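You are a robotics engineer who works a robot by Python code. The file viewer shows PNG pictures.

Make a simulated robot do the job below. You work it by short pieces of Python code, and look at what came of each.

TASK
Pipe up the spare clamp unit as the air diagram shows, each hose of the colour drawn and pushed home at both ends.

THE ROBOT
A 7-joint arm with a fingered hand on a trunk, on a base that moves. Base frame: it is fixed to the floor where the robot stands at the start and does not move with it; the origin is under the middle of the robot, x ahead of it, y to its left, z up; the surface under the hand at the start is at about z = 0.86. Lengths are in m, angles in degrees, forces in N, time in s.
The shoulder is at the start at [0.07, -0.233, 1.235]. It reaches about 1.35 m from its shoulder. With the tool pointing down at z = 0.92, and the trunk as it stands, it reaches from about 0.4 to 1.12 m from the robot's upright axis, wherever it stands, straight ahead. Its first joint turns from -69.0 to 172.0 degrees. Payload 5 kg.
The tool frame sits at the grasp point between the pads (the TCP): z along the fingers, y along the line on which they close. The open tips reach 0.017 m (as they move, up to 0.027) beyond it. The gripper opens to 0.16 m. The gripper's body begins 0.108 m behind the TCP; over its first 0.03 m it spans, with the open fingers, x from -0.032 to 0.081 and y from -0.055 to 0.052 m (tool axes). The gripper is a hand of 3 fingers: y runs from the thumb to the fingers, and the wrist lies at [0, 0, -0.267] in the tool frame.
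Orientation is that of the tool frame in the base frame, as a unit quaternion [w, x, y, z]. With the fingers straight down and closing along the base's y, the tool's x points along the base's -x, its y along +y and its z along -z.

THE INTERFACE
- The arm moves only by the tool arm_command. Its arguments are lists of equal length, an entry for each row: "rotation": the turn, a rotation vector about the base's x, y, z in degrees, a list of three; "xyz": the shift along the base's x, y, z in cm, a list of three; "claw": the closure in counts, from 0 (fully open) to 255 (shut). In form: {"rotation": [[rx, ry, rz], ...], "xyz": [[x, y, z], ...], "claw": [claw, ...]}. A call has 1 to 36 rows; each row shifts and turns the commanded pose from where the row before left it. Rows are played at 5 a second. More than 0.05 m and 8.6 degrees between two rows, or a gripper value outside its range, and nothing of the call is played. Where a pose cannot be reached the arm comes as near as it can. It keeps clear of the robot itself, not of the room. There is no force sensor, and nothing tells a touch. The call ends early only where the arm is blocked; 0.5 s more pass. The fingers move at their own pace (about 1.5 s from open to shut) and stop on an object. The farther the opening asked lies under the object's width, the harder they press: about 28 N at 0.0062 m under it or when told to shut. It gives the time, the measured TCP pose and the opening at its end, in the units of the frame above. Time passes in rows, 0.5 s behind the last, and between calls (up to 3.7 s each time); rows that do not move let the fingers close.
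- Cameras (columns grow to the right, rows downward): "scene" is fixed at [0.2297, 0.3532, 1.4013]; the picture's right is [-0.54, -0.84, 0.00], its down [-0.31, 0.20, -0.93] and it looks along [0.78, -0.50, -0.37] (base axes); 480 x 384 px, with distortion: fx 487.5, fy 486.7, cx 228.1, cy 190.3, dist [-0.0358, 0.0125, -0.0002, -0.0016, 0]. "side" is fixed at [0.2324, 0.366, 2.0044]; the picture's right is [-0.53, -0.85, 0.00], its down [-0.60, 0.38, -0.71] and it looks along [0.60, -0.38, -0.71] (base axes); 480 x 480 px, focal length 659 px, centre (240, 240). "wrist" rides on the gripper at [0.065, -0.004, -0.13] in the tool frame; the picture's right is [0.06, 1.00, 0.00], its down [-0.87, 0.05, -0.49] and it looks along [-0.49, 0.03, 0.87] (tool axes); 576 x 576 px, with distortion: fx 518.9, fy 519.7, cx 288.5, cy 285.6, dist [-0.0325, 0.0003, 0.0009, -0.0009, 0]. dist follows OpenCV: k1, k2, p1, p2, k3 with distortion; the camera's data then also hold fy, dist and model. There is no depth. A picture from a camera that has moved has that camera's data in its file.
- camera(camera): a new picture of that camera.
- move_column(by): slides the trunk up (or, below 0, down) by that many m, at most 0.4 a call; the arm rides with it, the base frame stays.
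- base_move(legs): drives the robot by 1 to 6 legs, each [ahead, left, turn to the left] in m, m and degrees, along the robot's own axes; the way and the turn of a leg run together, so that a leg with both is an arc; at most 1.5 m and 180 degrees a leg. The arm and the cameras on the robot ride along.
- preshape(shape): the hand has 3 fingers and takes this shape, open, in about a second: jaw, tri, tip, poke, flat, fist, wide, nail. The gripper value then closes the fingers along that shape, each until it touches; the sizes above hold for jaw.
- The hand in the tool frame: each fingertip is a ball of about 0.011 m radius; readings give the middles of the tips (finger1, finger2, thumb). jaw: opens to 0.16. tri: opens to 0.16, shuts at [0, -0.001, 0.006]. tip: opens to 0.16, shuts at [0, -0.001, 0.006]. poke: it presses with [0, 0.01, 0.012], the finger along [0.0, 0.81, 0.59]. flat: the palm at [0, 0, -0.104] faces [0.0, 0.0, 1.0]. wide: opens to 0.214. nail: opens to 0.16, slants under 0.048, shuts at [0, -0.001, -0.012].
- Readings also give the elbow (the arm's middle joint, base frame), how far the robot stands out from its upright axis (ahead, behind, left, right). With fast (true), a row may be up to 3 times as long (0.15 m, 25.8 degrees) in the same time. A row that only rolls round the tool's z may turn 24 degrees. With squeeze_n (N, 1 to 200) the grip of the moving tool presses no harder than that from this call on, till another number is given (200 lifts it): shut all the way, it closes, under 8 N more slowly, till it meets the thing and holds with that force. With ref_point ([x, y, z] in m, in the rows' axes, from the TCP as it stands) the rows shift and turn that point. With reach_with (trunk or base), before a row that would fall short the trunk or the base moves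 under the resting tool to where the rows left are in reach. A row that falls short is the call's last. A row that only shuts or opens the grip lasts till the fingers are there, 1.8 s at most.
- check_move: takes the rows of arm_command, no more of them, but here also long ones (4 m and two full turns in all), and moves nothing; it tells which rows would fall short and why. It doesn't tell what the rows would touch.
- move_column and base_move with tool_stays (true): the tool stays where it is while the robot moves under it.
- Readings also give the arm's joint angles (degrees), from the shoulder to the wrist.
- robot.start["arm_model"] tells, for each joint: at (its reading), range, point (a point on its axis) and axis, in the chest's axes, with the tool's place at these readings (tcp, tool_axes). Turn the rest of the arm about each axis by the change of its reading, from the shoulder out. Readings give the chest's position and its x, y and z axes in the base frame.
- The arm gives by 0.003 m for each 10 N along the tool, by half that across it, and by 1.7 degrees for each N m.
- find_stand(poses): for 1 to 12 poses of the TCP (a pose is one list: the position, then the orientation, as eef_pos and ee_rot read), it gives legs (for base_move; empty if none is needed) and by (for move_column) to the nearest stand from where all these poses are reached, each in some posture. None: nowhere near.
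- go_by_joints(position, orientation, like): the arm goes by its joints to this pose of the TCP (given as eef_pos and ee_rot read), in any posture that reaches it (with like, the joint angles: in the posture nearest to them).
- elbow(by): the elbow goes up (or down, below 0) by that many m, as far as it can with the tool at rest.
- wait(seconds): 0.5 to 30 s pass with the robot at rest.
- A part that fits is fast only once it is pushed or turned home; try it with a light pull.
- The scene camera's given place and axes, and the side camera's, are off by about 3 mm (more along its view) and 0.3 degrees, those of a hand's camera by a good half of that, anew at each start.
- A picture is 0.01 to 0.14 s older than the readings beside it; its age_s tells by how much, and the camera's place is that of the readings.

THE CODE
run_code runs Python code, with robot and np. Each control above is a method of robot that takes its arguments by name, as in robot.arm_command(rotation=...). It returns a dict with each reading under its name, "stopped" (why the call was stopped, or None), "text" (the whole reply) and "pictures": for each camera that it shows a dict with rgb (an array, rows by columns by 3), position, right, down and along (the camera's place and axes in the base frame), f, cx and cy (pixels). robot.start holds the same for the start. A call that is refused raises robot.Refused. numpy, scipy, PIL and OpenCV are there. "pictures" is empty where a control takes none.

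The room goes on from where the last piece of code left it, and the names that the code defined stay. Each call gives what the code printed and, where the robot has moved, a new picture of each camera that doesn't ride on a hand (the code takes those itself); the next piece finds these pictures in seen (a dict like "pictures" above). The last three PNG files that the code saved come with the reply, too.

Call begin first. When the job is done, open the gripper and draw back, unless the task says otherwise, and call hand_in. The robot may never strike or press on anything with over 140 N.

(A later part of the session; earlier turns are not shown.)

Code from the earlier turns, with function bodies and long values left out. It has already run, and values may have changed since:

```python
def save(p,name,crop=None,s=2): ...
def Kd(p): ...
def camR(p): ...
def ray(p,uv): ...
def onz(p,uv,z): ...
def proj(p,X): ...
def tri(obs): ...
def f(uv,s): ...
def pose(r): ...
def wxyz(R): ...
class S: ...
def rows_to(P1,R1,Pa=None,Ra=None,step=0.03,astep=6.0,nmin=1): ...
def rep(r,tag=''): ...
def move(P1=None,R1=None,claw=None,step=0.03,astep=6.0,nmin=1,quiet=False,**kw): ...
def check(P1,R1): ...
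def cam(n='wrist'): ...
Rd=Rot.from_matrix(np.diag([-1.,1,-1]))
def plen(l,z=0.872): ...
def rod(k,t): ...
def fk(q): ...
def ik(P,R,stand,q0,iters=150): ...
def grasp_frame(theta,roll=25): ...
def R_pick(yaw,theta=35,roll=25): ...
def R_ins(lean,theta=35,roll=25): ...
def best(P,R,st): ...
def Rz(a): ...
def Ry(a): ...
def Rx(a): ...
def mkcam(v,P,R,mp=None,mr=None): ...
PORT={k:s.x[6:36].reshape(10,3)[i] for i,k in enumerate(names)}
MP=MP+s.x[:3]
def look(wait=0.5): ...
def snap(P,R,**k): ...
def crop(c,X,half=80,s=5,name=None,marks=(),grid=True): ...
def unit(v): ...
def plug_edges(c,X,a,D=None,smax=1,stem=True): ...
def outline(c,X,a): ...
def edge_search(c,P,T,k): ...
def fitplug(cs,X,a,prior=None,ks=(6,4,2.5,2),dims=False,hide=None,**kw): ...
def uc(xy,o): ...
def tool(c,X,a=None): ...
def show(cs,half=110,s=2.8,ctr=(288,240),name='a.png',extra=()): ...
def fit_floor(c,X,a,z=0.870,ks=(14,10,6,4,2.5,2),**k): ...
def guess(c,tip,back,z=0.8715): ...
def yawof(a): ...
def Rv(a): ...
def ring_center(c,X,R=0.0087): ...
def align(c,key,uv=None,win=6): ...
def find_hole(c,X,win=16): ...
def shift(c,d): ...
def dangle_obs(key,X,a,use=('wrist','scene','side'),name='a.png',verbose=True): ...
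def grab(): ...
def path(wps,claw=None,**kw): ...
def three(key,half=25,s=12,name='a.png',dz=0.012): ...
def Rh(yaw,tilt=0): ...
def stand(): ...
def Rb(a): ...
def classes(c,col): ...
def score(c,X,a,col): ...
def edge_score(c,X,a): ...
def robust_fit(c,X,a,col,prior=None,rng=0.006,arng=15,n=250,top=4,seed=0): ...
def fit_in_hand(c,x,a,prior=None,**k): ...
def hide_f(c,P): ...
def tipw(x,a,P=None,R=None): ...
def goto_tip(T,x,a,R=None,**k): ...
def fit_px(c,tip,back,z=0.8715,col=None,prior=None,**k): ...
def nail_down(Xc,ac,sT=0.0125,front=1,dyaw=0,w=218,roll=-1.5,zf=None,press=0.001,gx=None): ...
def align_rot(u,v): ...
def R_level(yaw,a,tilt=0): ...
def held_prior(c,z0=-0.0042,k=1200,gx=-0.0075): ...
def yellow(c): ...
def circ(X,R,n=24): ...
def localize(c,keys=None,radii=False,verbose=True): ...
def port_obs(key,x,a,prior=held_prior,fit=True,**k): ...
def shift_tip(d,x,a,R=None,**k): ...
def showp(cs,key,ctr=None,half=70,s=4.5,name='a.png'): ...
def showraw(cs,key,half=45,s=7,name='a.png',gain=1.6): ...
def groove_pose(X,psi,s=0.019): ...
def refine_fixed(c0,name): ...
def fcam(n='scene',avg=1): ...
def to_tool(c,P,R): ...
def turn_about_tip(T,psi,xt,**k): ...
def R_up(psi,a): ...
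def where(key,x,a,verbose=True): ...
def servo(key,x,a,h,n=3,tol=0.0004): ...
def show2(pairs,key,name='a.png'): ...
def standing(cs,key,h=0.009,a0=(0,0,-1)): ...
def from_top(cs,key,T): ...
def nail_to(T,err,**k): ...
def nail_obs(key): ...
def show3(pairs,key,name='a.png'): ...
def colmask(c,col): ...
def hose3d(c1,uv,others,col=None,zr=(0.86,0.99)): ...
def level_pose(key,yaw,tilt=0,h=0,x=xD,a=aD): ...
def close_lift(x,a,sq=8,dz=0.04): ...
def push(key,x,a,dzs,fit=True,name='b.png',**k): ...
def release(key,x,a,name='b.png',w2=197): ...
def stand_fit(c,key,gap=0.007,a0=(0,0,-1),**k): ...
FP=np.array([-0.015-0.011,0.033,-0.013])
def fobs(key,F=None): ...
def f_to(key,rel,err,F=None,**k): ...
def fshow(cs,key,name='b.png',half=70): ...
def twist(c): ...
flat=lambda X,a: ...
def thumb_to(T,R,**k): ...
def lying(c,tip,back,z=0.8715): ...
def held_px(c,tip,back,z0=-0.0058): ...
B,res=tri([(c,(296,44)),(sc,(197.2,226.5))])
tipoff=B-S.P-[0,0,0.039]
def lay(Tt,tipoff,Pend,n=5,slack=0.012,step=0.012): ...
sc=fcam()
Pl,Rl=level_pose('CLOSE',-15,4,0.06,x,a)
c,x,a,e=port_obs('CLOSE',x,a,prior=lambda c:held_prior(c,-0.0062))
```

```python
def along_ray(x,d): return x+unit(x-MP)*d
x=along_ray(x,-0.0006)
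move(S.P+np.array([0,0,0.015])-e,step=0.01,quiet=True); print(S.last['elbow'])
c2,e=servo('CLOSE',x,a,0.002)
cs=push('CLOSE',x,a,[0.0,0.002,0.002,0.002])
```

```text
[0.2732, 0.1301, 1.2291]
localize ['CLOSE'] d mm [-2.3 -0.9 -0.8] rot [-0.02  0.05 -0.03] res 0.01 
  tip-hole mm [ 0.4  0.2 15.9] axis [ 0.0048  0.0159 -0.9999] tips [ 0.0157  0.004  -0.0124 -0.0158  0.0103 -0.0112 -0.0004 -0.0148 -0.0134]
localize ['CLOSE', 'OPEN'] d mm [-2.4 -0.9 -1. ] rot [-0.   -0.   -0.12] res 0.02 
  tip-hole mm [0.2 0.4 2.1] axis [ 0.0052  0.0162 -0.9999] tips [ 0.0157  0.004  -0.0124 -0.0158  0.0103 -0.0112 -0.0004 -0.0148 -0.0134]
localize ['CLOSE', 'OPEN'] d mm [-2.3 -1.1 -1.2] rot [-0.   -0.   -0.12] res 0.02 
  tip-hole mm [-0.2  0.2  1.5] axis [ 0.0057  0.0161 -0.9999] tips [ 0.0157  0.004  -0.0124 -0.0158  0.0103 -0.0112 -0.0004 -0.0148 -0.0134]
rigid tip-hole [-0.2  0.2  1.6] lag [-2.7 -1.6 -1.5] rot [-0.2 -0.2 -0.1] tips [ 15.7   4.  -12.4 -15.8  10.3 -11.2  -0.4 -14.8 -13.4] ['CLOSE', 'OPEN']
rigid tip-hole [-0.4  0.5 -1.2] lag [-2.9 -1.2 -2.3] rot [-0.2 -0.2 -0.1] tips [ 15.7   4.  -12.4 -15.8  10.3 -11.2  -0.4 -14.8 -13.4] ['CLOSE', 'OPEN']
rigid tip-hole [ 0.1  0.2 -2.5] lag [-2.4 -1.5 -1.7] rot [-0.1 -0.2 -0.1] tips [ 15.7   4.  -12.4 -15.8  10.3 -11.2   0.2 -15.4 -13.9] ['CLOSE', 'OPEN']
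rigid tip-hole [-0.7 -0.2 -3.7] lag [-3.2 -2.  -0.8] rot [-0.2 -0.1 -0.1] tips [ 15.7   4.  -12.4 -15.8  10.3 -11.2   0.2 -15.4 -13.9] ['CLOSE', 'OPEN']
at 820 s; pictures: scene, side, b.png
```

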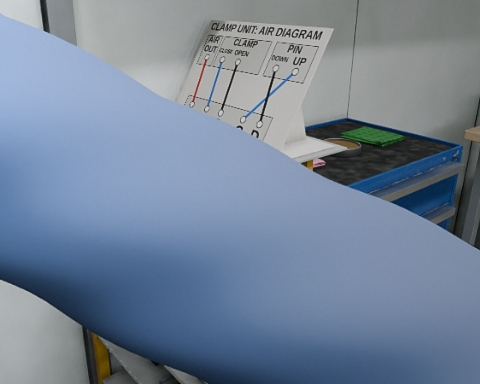

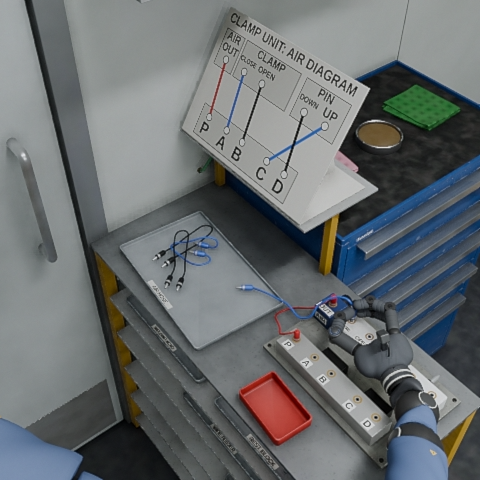

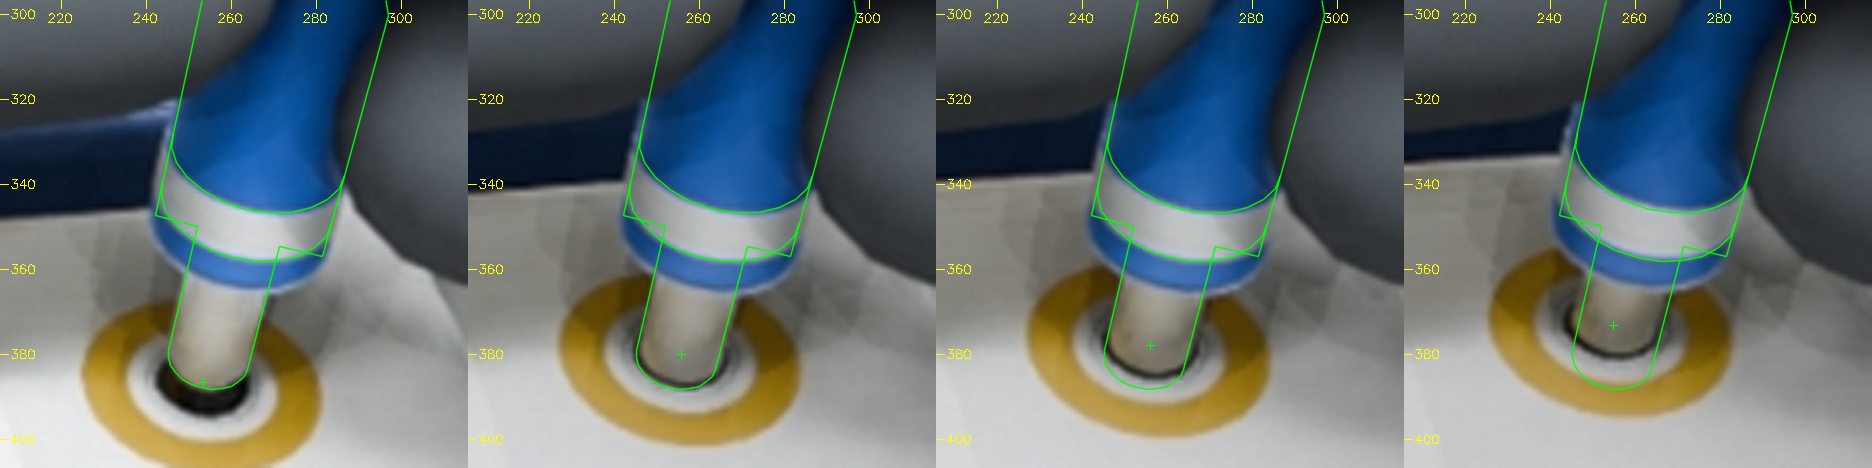

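```python
cs=push('CLOSE',x,a,[[0.0004,0,-0.002],0.0015],name='a.png')
cs=release('CLOSE',x,a)
```

```text
rigid tip-hole [-0.5  0.6 -5.9] lag [-3.4 -1.1 -1. ] rot [-0.2 -0.2 -0.1] tips [ 15.7   4.  -12.4 -15.8  10.3 -11.2   0.2 -15.4 -13.9] ['CLOSE', 'OPEN']
rigid tip-hole [-0.2  0.1 -6. ] lag [-3.1 -1.6  0.4] rot [-0.2 -0.1 -0. ] tips [ 15.7   4.  -12.4 -15.8  10.3 -11.2   0.2 -15.4 -13.9] ['CLOSE', 'OPEN']
[ 15.6  17.6 -11.5 -14.7  17.7 -11.8   0.3 -20.3 -12.7]
[ 14.3  29.3 -11.  -15.1  28.4 -11.2  -0.5 -31.4 -11.8]
at 826 s; pictures: scene, side, a.png, b.png
```

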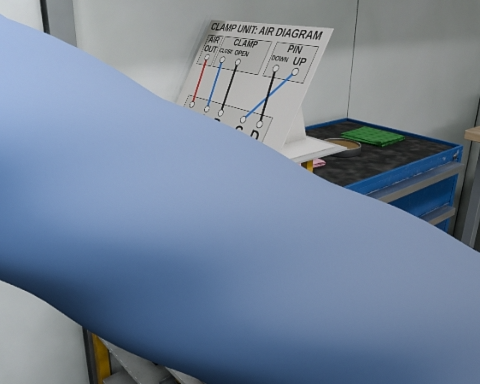

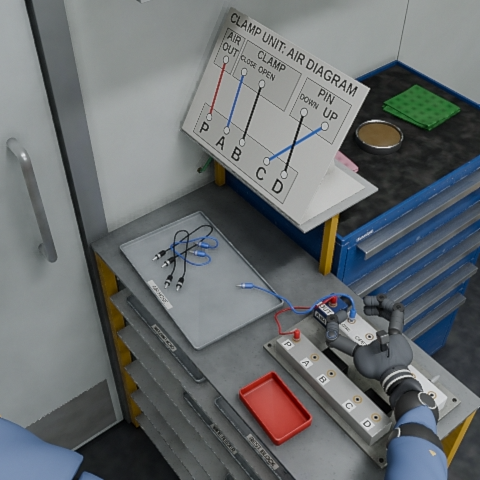

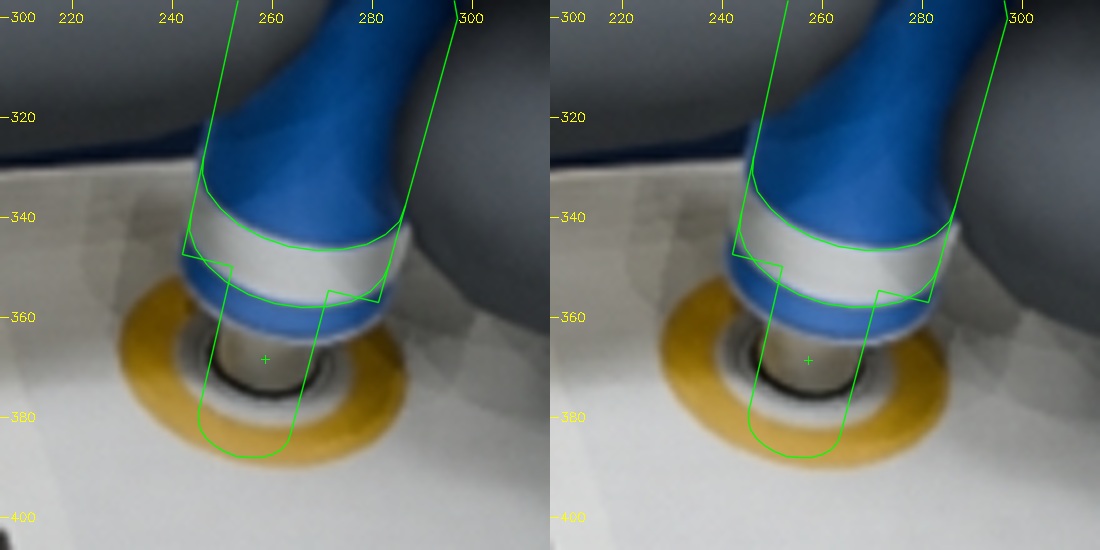

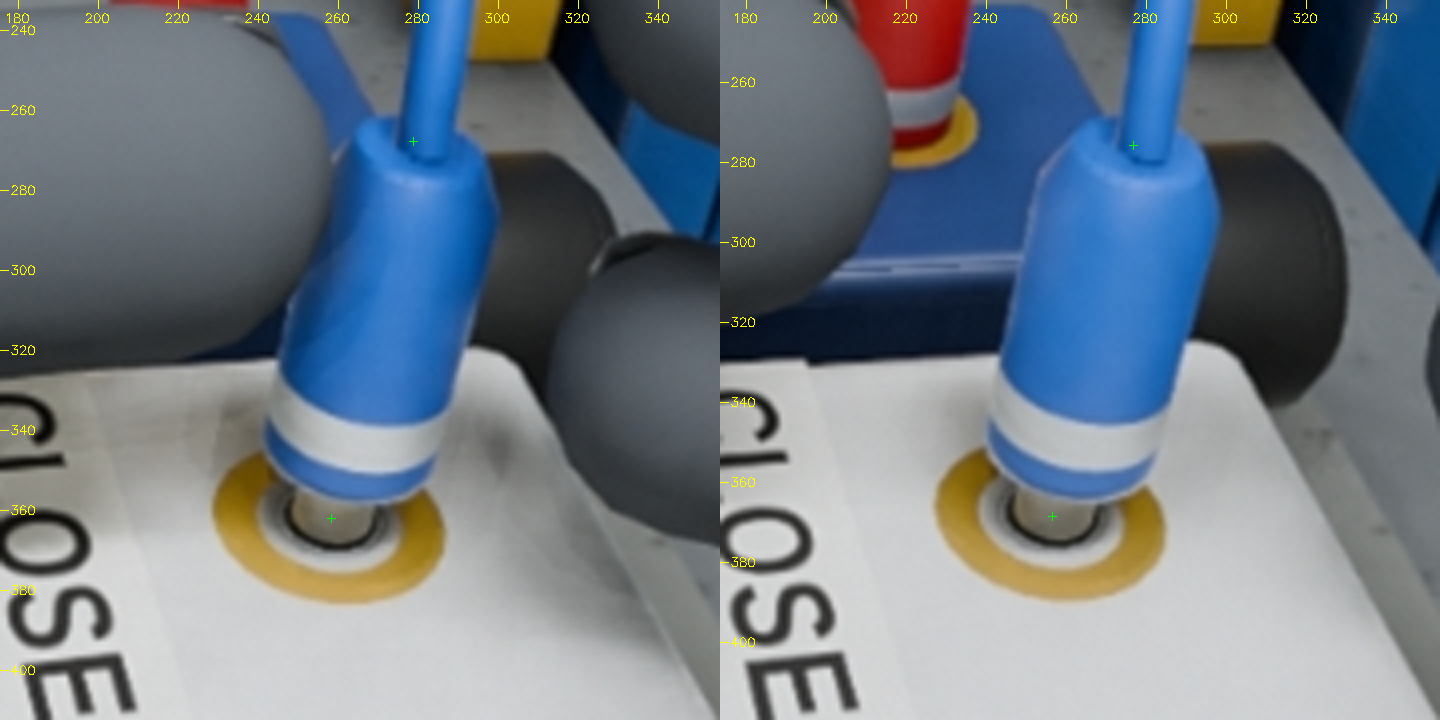

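```python
X,A,T=stand_fit(cs[1],'CLOSE',0.007)
err=cs[1]['P']-S.P; R=Rh(-15,4); right=R.apply([0,1,0])
move(PORT['CLOSE']+[0,0,0.038]+right*0.030-R.apply(FP)-err,R,step=0.006,astep=3,quiet=True); c1=fobs('CLOSE'); err=c1['P']-S.P
f_to('CLOSE',right*12+[0,0,37.5],err,step=0.005); c2=fobs('CLOSE')
f_to('CLOSE',right*1+[0,0,36.5],err,step=0.003); c3=fobs('CLOSE')
fshow([c1,c2,c3],'CLOSE',half=90)
```

```text
CLOSE gap mm 12.9 top rel [-8.7  2.7 38.7] lean 8.1 score 3.31
pad rel port [ -7.4 -28.9  37.8] lag [-3.1 -1.8 -1.5] f2 [-15.1  28.4 -11.2] ['CLOSE', 'OUT']
pad rel port [ -2.6 -12.2  37.7] lag [-2.6 -2.4 -1.3] f2 [-15.1  28.4 -11.2] ['CLOSE', 'OUT']
pad rel port [-0.4 -1.6 36.4] lag [-3.3 -2.5 -1.6] f2 [-15.3  29.2 -11.8] ['CLOSE', 'OUT']
at 832 s; pictures: scene, side, b.png
```

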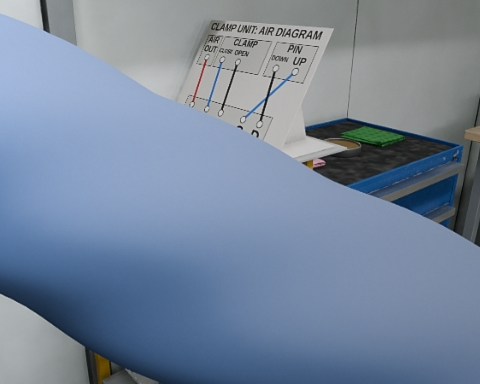

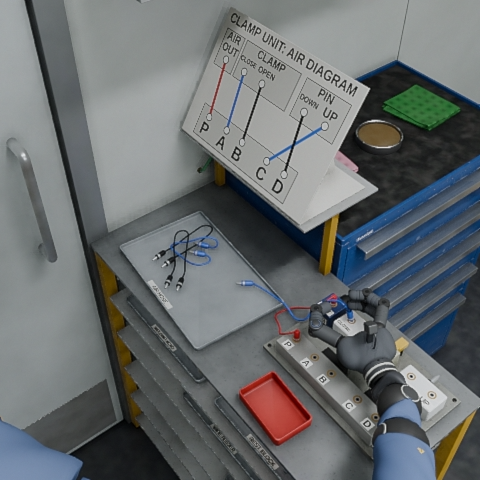

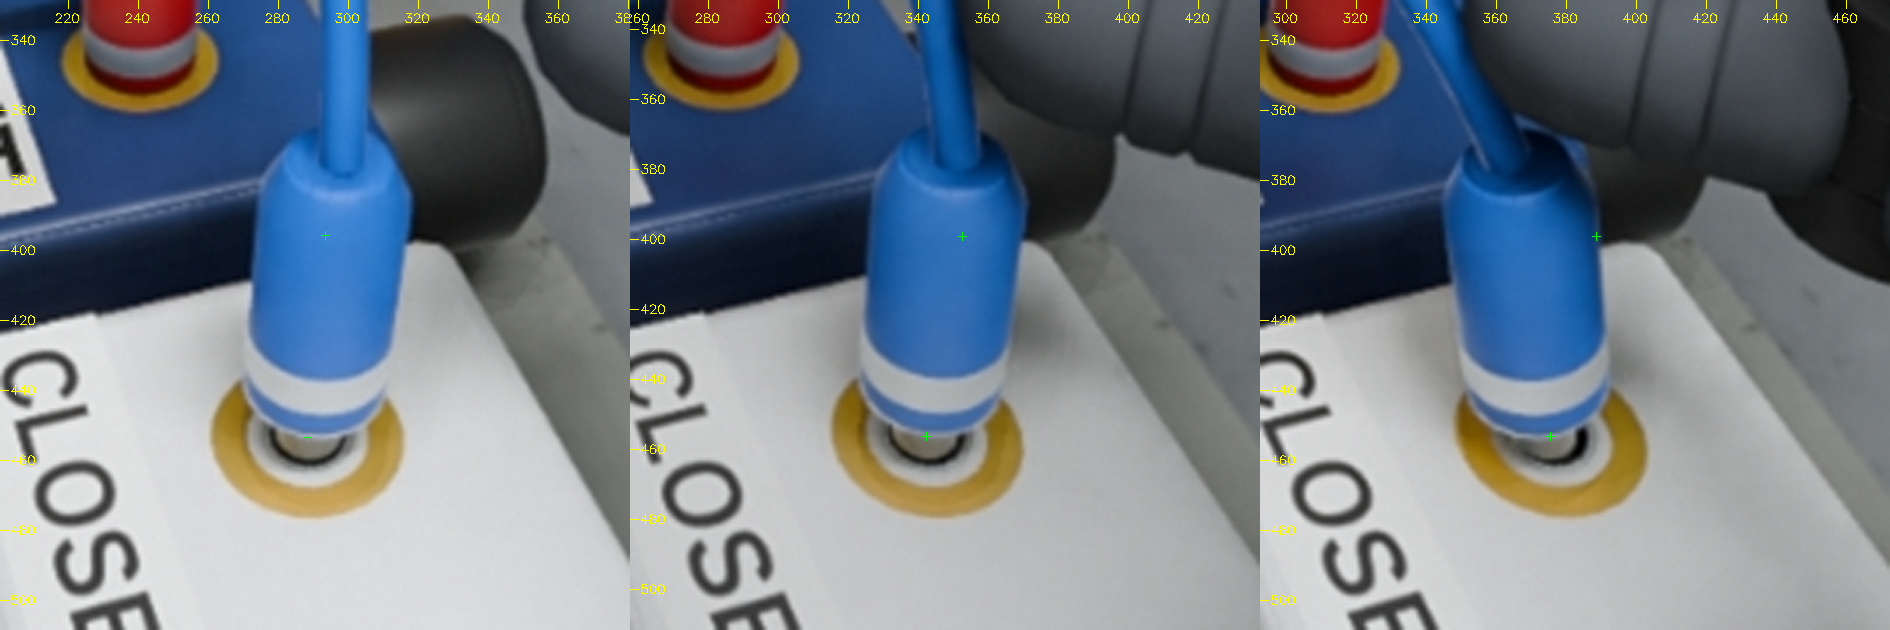

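```python
f_to('CLOSE',right*12+[0,0,36.5],err,step=0.003); c2=fobs('CLOSE')
f_to('CLOSE',right*28+[0,0,36.5],err,step=0.005); c3=fobs('CLOSE')
save(np.hstack([crop(c2,PORT['CLOSE']+[0,0,0.016],90,4,marks=[PORT['CLOSE'],PORT['CLOSE']+[0,0,0.033]]),crop(c3,PORT['CLOSE']+[0,0,0.016],90,4,marks=[PORT['CLOSE'],PORT['CLOSE']+[0,0,0.033]]),crop(c3,(288,288),288,1.25)]),'b.png',s=1)
```

```text
pad rel port [ -2.6 -11.9  36. ] lag [-2.7 -2.2 -2. ] f2 [-15.2  27.4 -12. ] ['CLOSE', 'OUT']
pad rel port [ -6.2 -28.   36.4] lag [-2.  -2.8 -1.6] f2 [-15.2  27.4 -12. ] ['CLOSE', 'OUT']
at 837 s; pictures: scene, side
```

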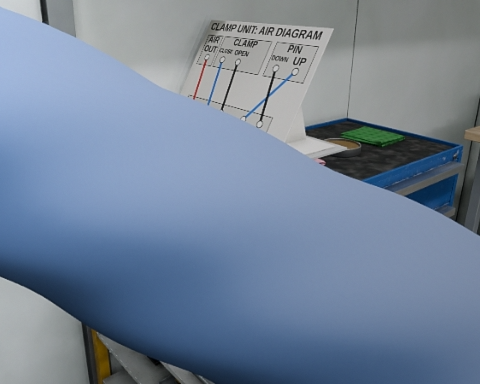

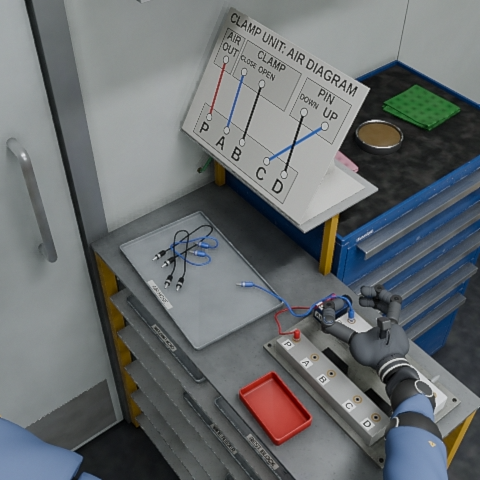

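View /workdir/runs/start0/b.png

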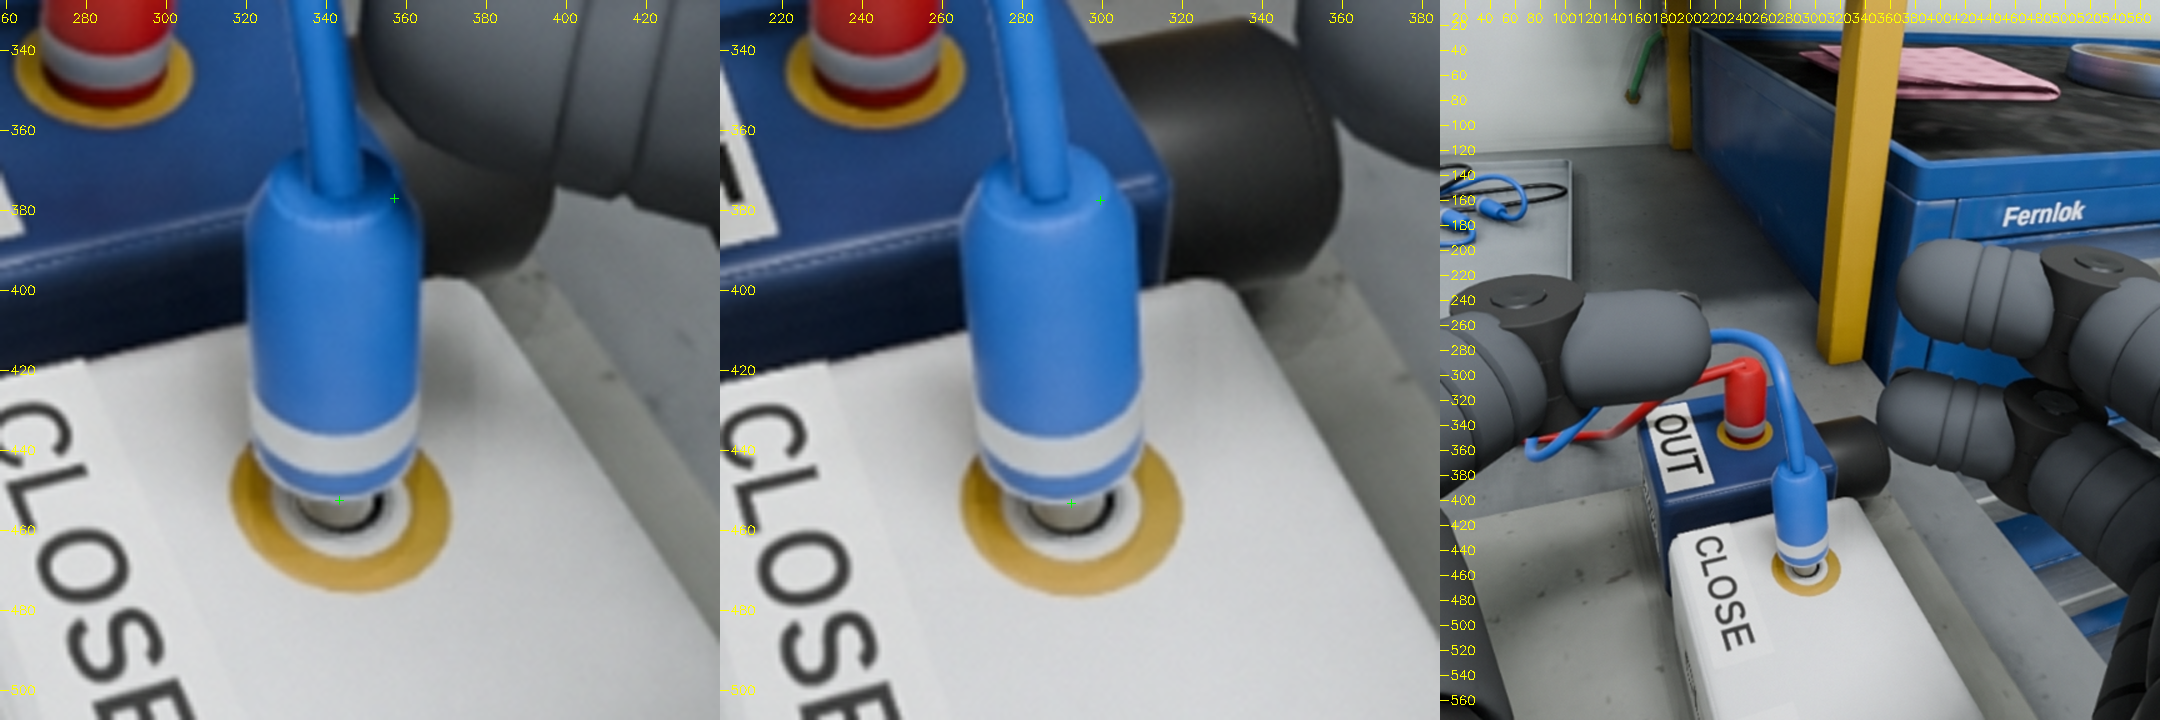

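```python
GP=np.array([-0.0075,-0.001,-0.0125]); RHO=np.radians(29)
def R_taper(yaw,tilt): return R_level(yaw,[-np.cos(RHO),-np.sin(RHO),0],tilt)
def g_to(key,rel,err,R=None,**k):
    R=S.R if R is None else R
    move(PORT[key]+np.array(rel)*1e-3-R.apply(GP)-err,R,quiet=True,**k)
err=c3['P']-S.P; Rt=R_taper(-15,4); left=-right
g_to('CLOSE',left*2+[0,0,38],err,Rt,step=0.004,astep=3); c1=fobs('CLOSE',GP); err=c1['P']-S.P
g_to('CLOSE',left*2+[0,0,34],err,claw=222,step=0.003); robot.wait(seconds=1); c2=fobs('CLOSE',GP)
fshow([c1,c2],'CLOSE',half=100)
```

```text
pad rel port [-0.3  2.5 38.3] lag [-2.9 -2.3 -1.2] f2 [-15.2  27.4 -12. ] ['CLOSE']
pad rel port [ 0.2  1.2 34.4] lag [-3.2 -3.  -0.8] f2 [-14.9  19.7 -11.8] ['CLOSE']
at 842 s; pictures: scene, side, b.png
```

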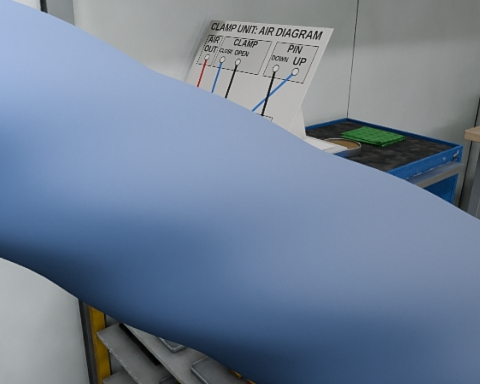

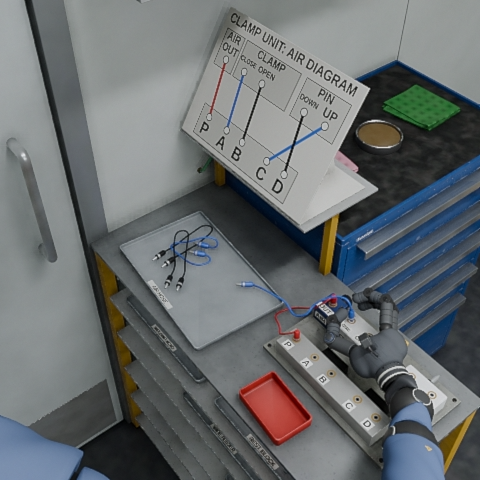

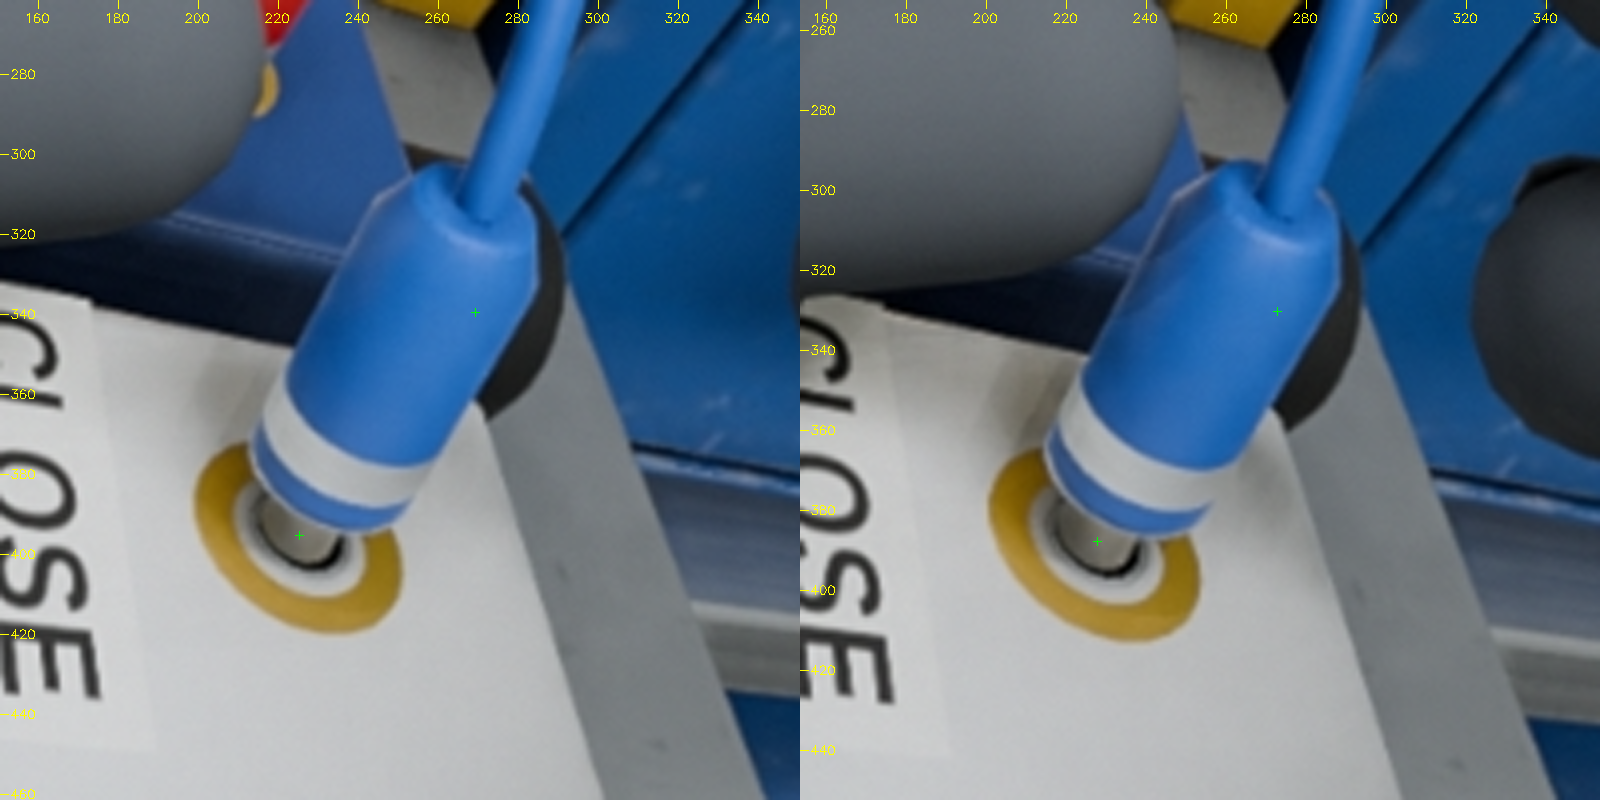

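```python
err=(c1['P']-c1['Pc']+c2['P']-c2['Pc'])/2
g_to('CLOSE',left*2+[0,0,33],err,step=0.003)
move(claw=251,quiet=True,squeeze_n=14); robot.wait(seconds=1); c1=fobs('CLOSE',GP); print(c1['tips'].ravel())
g_to('CLOSE',[0,0,32],err,step=0.001); c2=fobs('CLOSE',GP)
g_to('CLOSE',[0,0,29],err,step=0.001); c3=fobs('CLOSE',GP); print(c3['tips'].ravel())
fshow([c1,c2,c3],'CLOSE',half=80)
```

```text
pad rel port [ 1.2  1.2 32.8] lag [-2.3 -3.4 -1.2] f2 [-15.3  10.9 -10.7] ['CLOSE']
[ 0.0149  0.005  -0.0114 -0.0153  0.0109 -0.0107  0.0004 -0.0137 -0.0144]
pad rel port [ 0.1  0.2 32.5] lag [-3.  -2.5 -0.5] f2 [-15.3  10.9 -10.7] ['CLOSE']
pad rel port [ 0.1  0.3 31. ] lag [-2.9 -2.4  1. ] f2 [-15.3  10.9 -10.7] ['CLOSE', 'OPEN']
[ 0.0148  0.0037 -0.012  -0.0153  0.0109 -0.0107  0.0004 -0.0137 -0.0144]
at 848 s; pictures: scene, side, b.png
```

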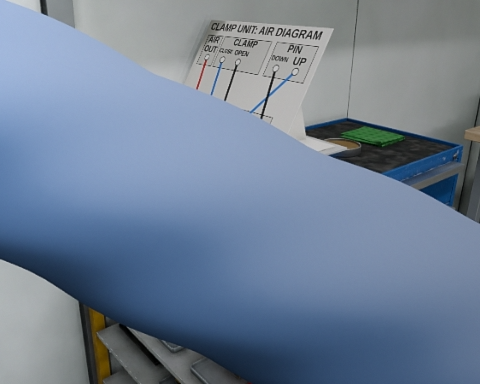

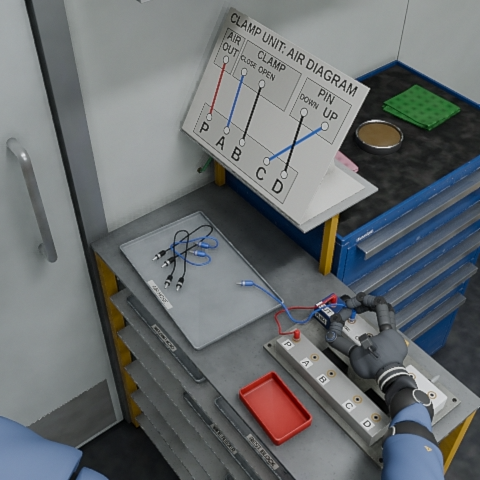

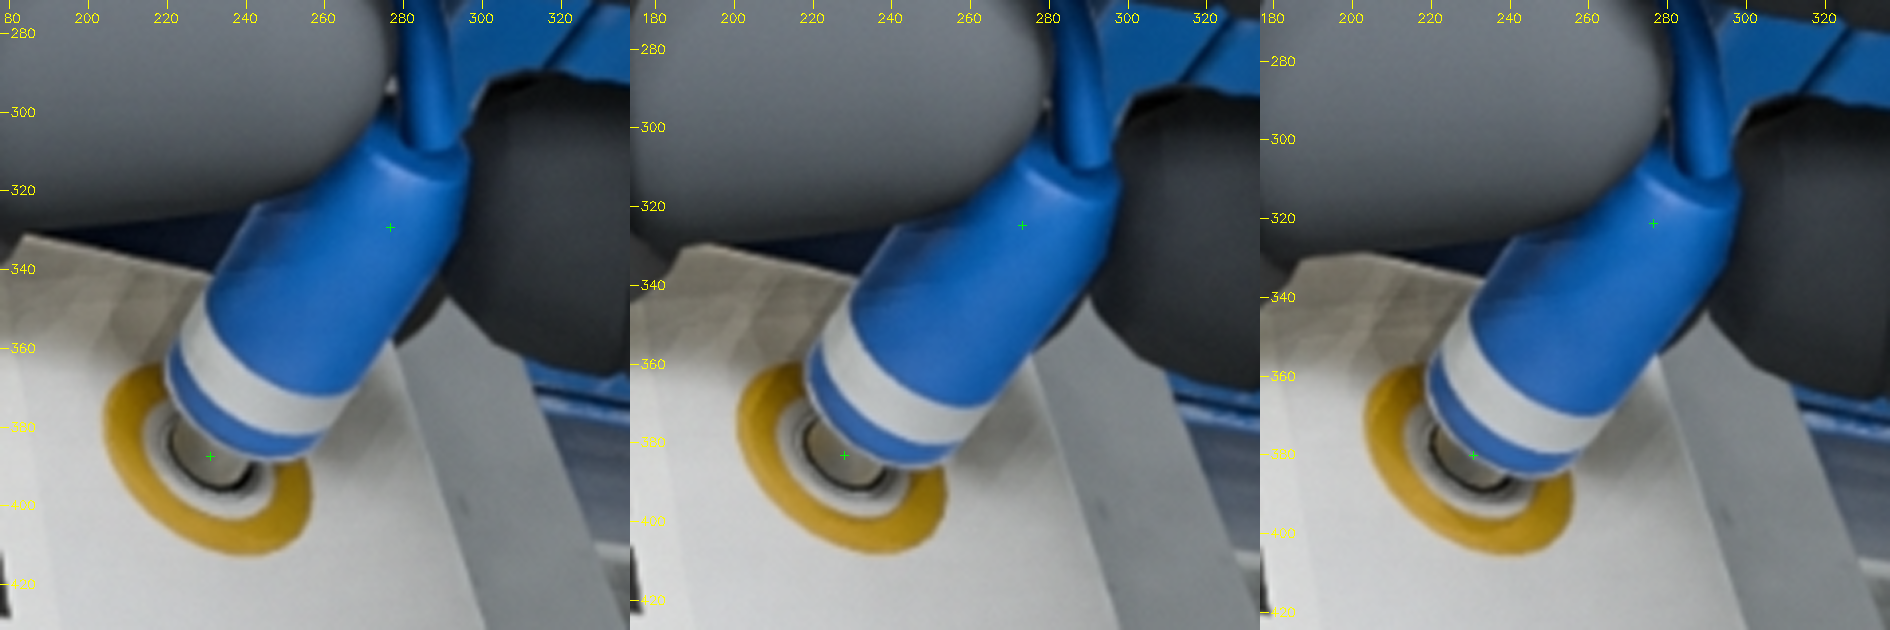

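```python
cs=[]
for z in (26.5,24,21.5,19):
    g_to('CLOSE',[0,0,z],err,step=0.0015); cs.append(fobs('CLOSE',GP)); print('  ',np.round(cs[-1]['tips'].ravel()*1e3,1))
fshow(cs,'CLOSE')
```

```text
pad rel port [ 0.4 -0.3 29.2] lag [-2.6 -3.   1.7] f2 [-15.3  10.9 -10.7] ['CLOSE', 'OPEN']
   [ 14.8   3.7 -12.  -15.3  10.9 -10.7   0.4 -13.7 -14.4]
pad rel port [ 1.2 -0.  25.7] lag [-1.9 -2.7  0.7] f2 [-15.3  10.9 -10.7] ['CLOSE', 'OPEN']
   [ 14.8   3.7 -12.  -15.3  10.9 -10.7   0.4 -13.7 -14.4]
pad rel port [ 0.9  0.3 24.6] lag [-2.1 -2.4  2.1] f2 [-15.3  10.9 -10.7] ['CLOSE', 'OPEN']
   [ 14.8   3.7 -12.  -15.3  10.9 -10.7   0.4 -13.7 -14.4]
pad rel port [ 0.8 -0.3 23.9] lag [-2.3 -3.   3.9] f2 [-15.3  10.9 -10.7] ['CLOSE', 'OPEN']
   [ 14.8   3.7 -12.  -15.3  10.9 -10.7   0.5 -12.4 -13.9]
at 853 s; pictures: scene, side, b.png
```

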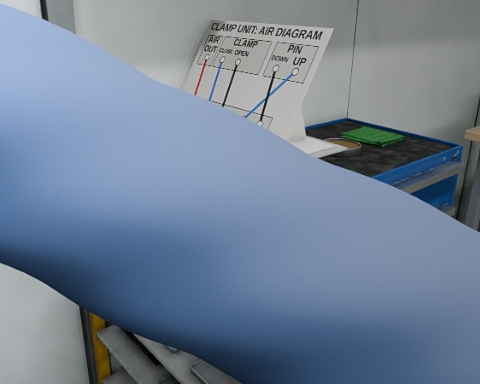

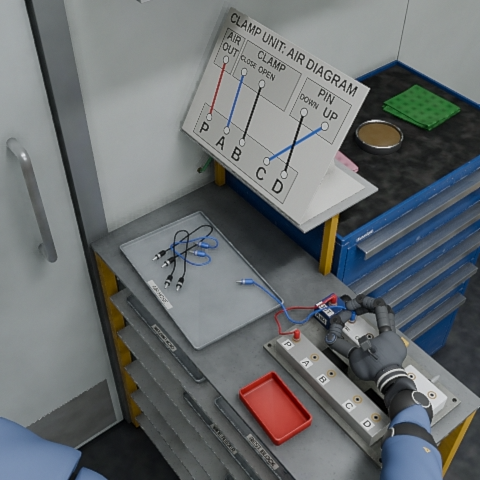

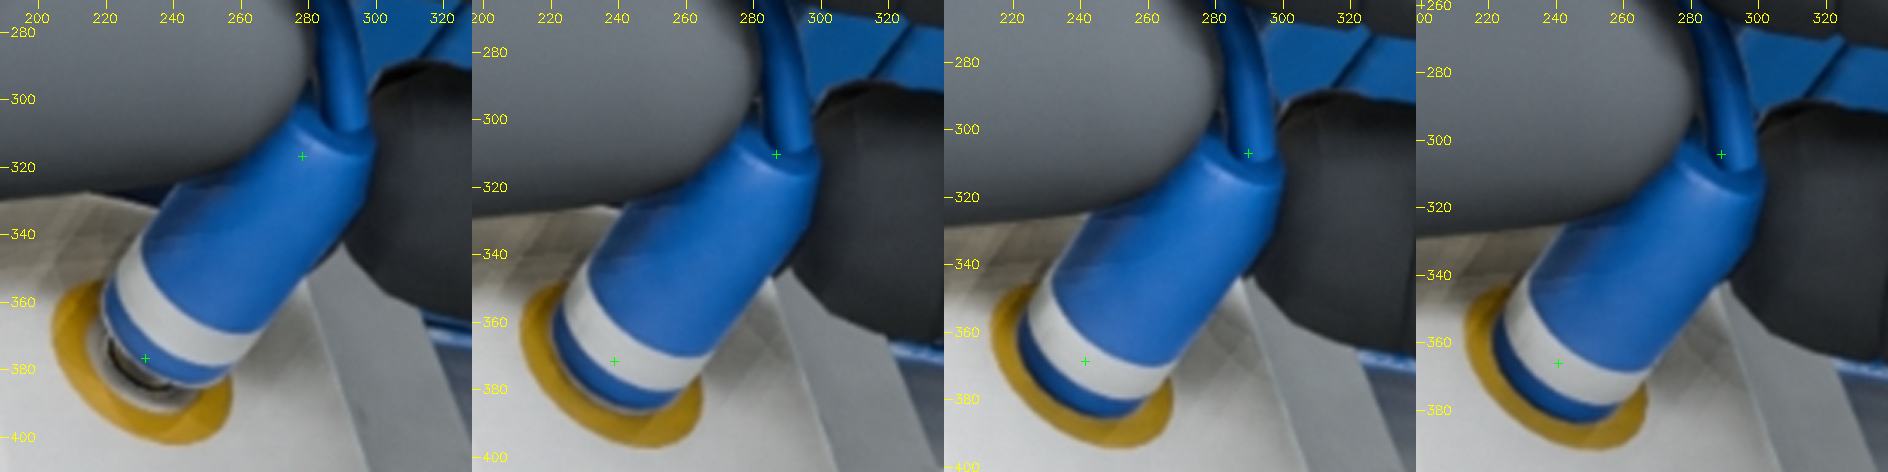

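```python
g_to('CLOSE',[0,0,26],err,step=0.003); g_to('CLOSE',[0,0,29],err,step=0.001); c1=fobs('CLOSE',GP)
g_to('CLOSE',[0,0,26],err,step=0.003)
move(claw=197,quiet=True); robot.wait(seconds=1)
move(S.P+[0,0,0.012]-S.R.apply([0,0,0.01]),step=0.004,quiet=True); c2=fobs('CLOSE',GP); X,A,T=stand_fit(c2,'CLOSE',0.0005)
fshow([c1,c2],'CLOSE',half=80)
```

```text
pad rel port [-0.3  0.1 28.2] lag [-3.4 -2.6 -1.7] f2 [-15.3   9.6 -10.5] ['CLOSE', 'OPEN']
pad rel port [-10.3   3.2  38. ] lag [-3.7 -2.1 -1.7] f2 [-15.3  28.2 -12.3] ['CLOSE', 'OPEN']
CLOSE gap mm 0.1 top rel [-1.7  2.8 25.9] lean 6.8 score 4.82
at 862 s; pictures: scene, side, b.png
```

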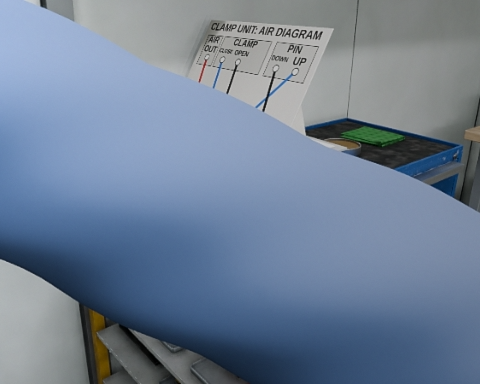

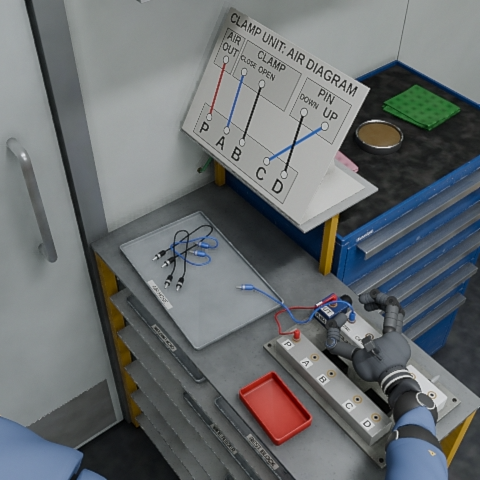

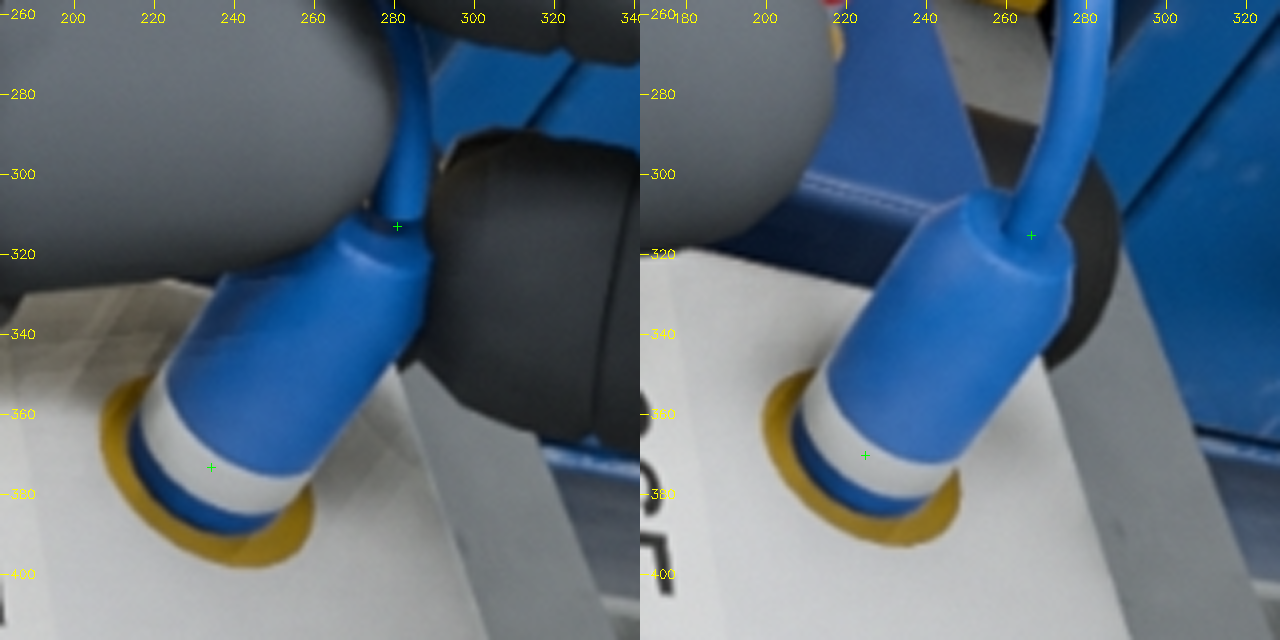

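```python
g_to('CLOSE',left*1+[0,0,20],err,step=0.004); c0=fobs('CLOSE',GP)
move(claw=246,quiet=True,squeeze_n=8); robot.wait(seconds=1.2); c1=fobs('CLOSE',GP)
g_to('CLOSE',left*1+[0,0,23],err,step=0.001); c2=fobs('CLOSE',GP)
g_to('CLOSE',left*1+[0,0,20.5],err,step=0.001)
move(claw=197,quiet=True); robot.wait(seconds=1); c3=fobs('CLOSE',GP)
fshow([c1,c2,c3],'CLOSE',half=80)
```

```text
pad rel port [-1.7  1.1 21.5] lag [-5.  -2.5  0.4] f2 [-15.3  28.2 -12.3] ['CLOSE', 'OPEN', 'OUT']
pad rel port [-0.   1.5 20.1] lag [-3.4 -2.2 -0.9] f2 [-14.7  12.9 -10.9] ['CLOSE', 'OPEN', 'OUT']
pad rel port [-0.7  1.2 21.5] lag [-4.  -2.5 -2.4] f2 [-14.7  12.9 -10.9] ['CLOSE', 'OPEN', 'OUT']
pad rel port [-0.4  1.1 21.6] lag [-3.7 -2.6  0. ] f2 [-15.5  29.9 -12.5] ['CLOSE', 'OPEN', 'OUT']
at 873 s; pictures: scene, side, b.png
```

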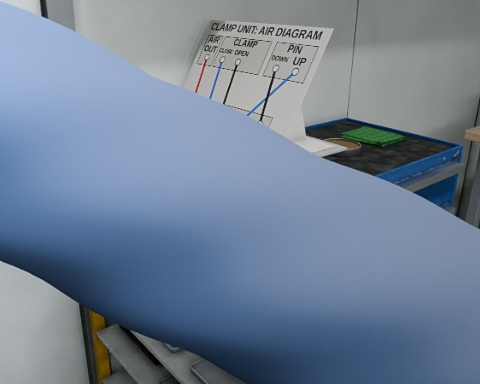

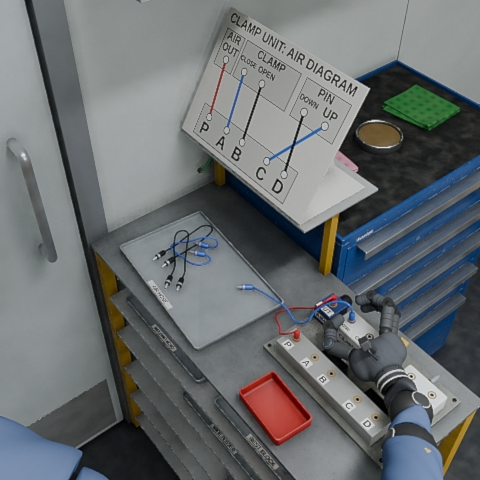

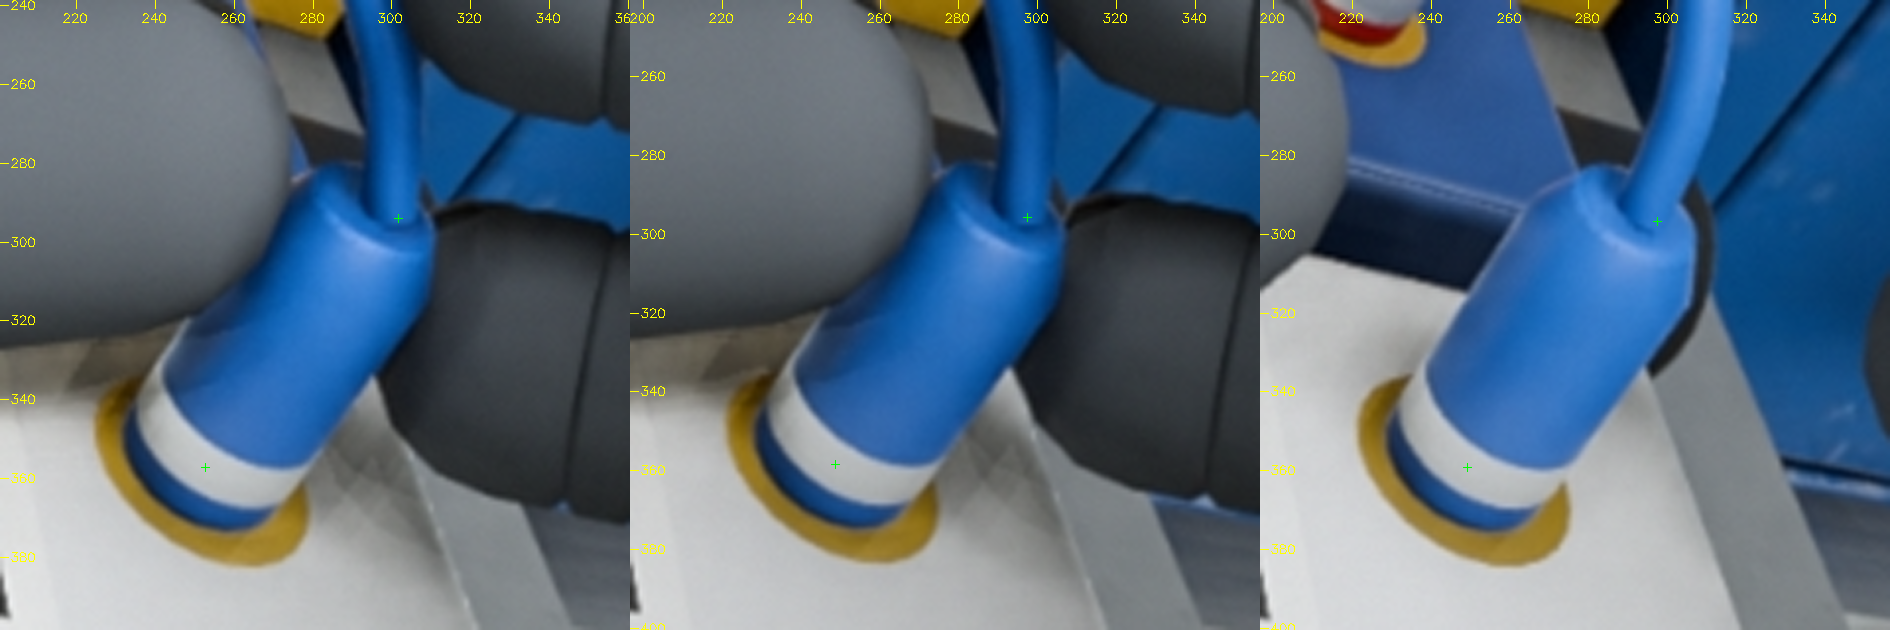

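```python
def leave(back=0.02,up=0.07):
    b=-S.R.apply([0,0,1]); b[2]=0
    move(S.P+[0,0,0.008],step=0.004,quiet=True); move(S.P+b*back+[0,0,0.012],step=0.006,quiet=True); move(S.P+[0,0,up],step=0.015,quiet=True)
leave()
move([0.88,-0.15,1.06],Rz(-80)*Rd,step=0.02,claw=120,quiet=True)
c1=snap([0.98,-0.16,1.0],Rz(0)*Rd,quiet=True)
c2=snap([0.98,-0.11,1.0],Rz(0)*Rd,quiet=True)
save(np.hstack([crop(c,(288,288),288,1.6) for c in (c1,c2)]),'a.png',s=1)
```

```text
at 887 s; pictures: scene, side, a.png
```

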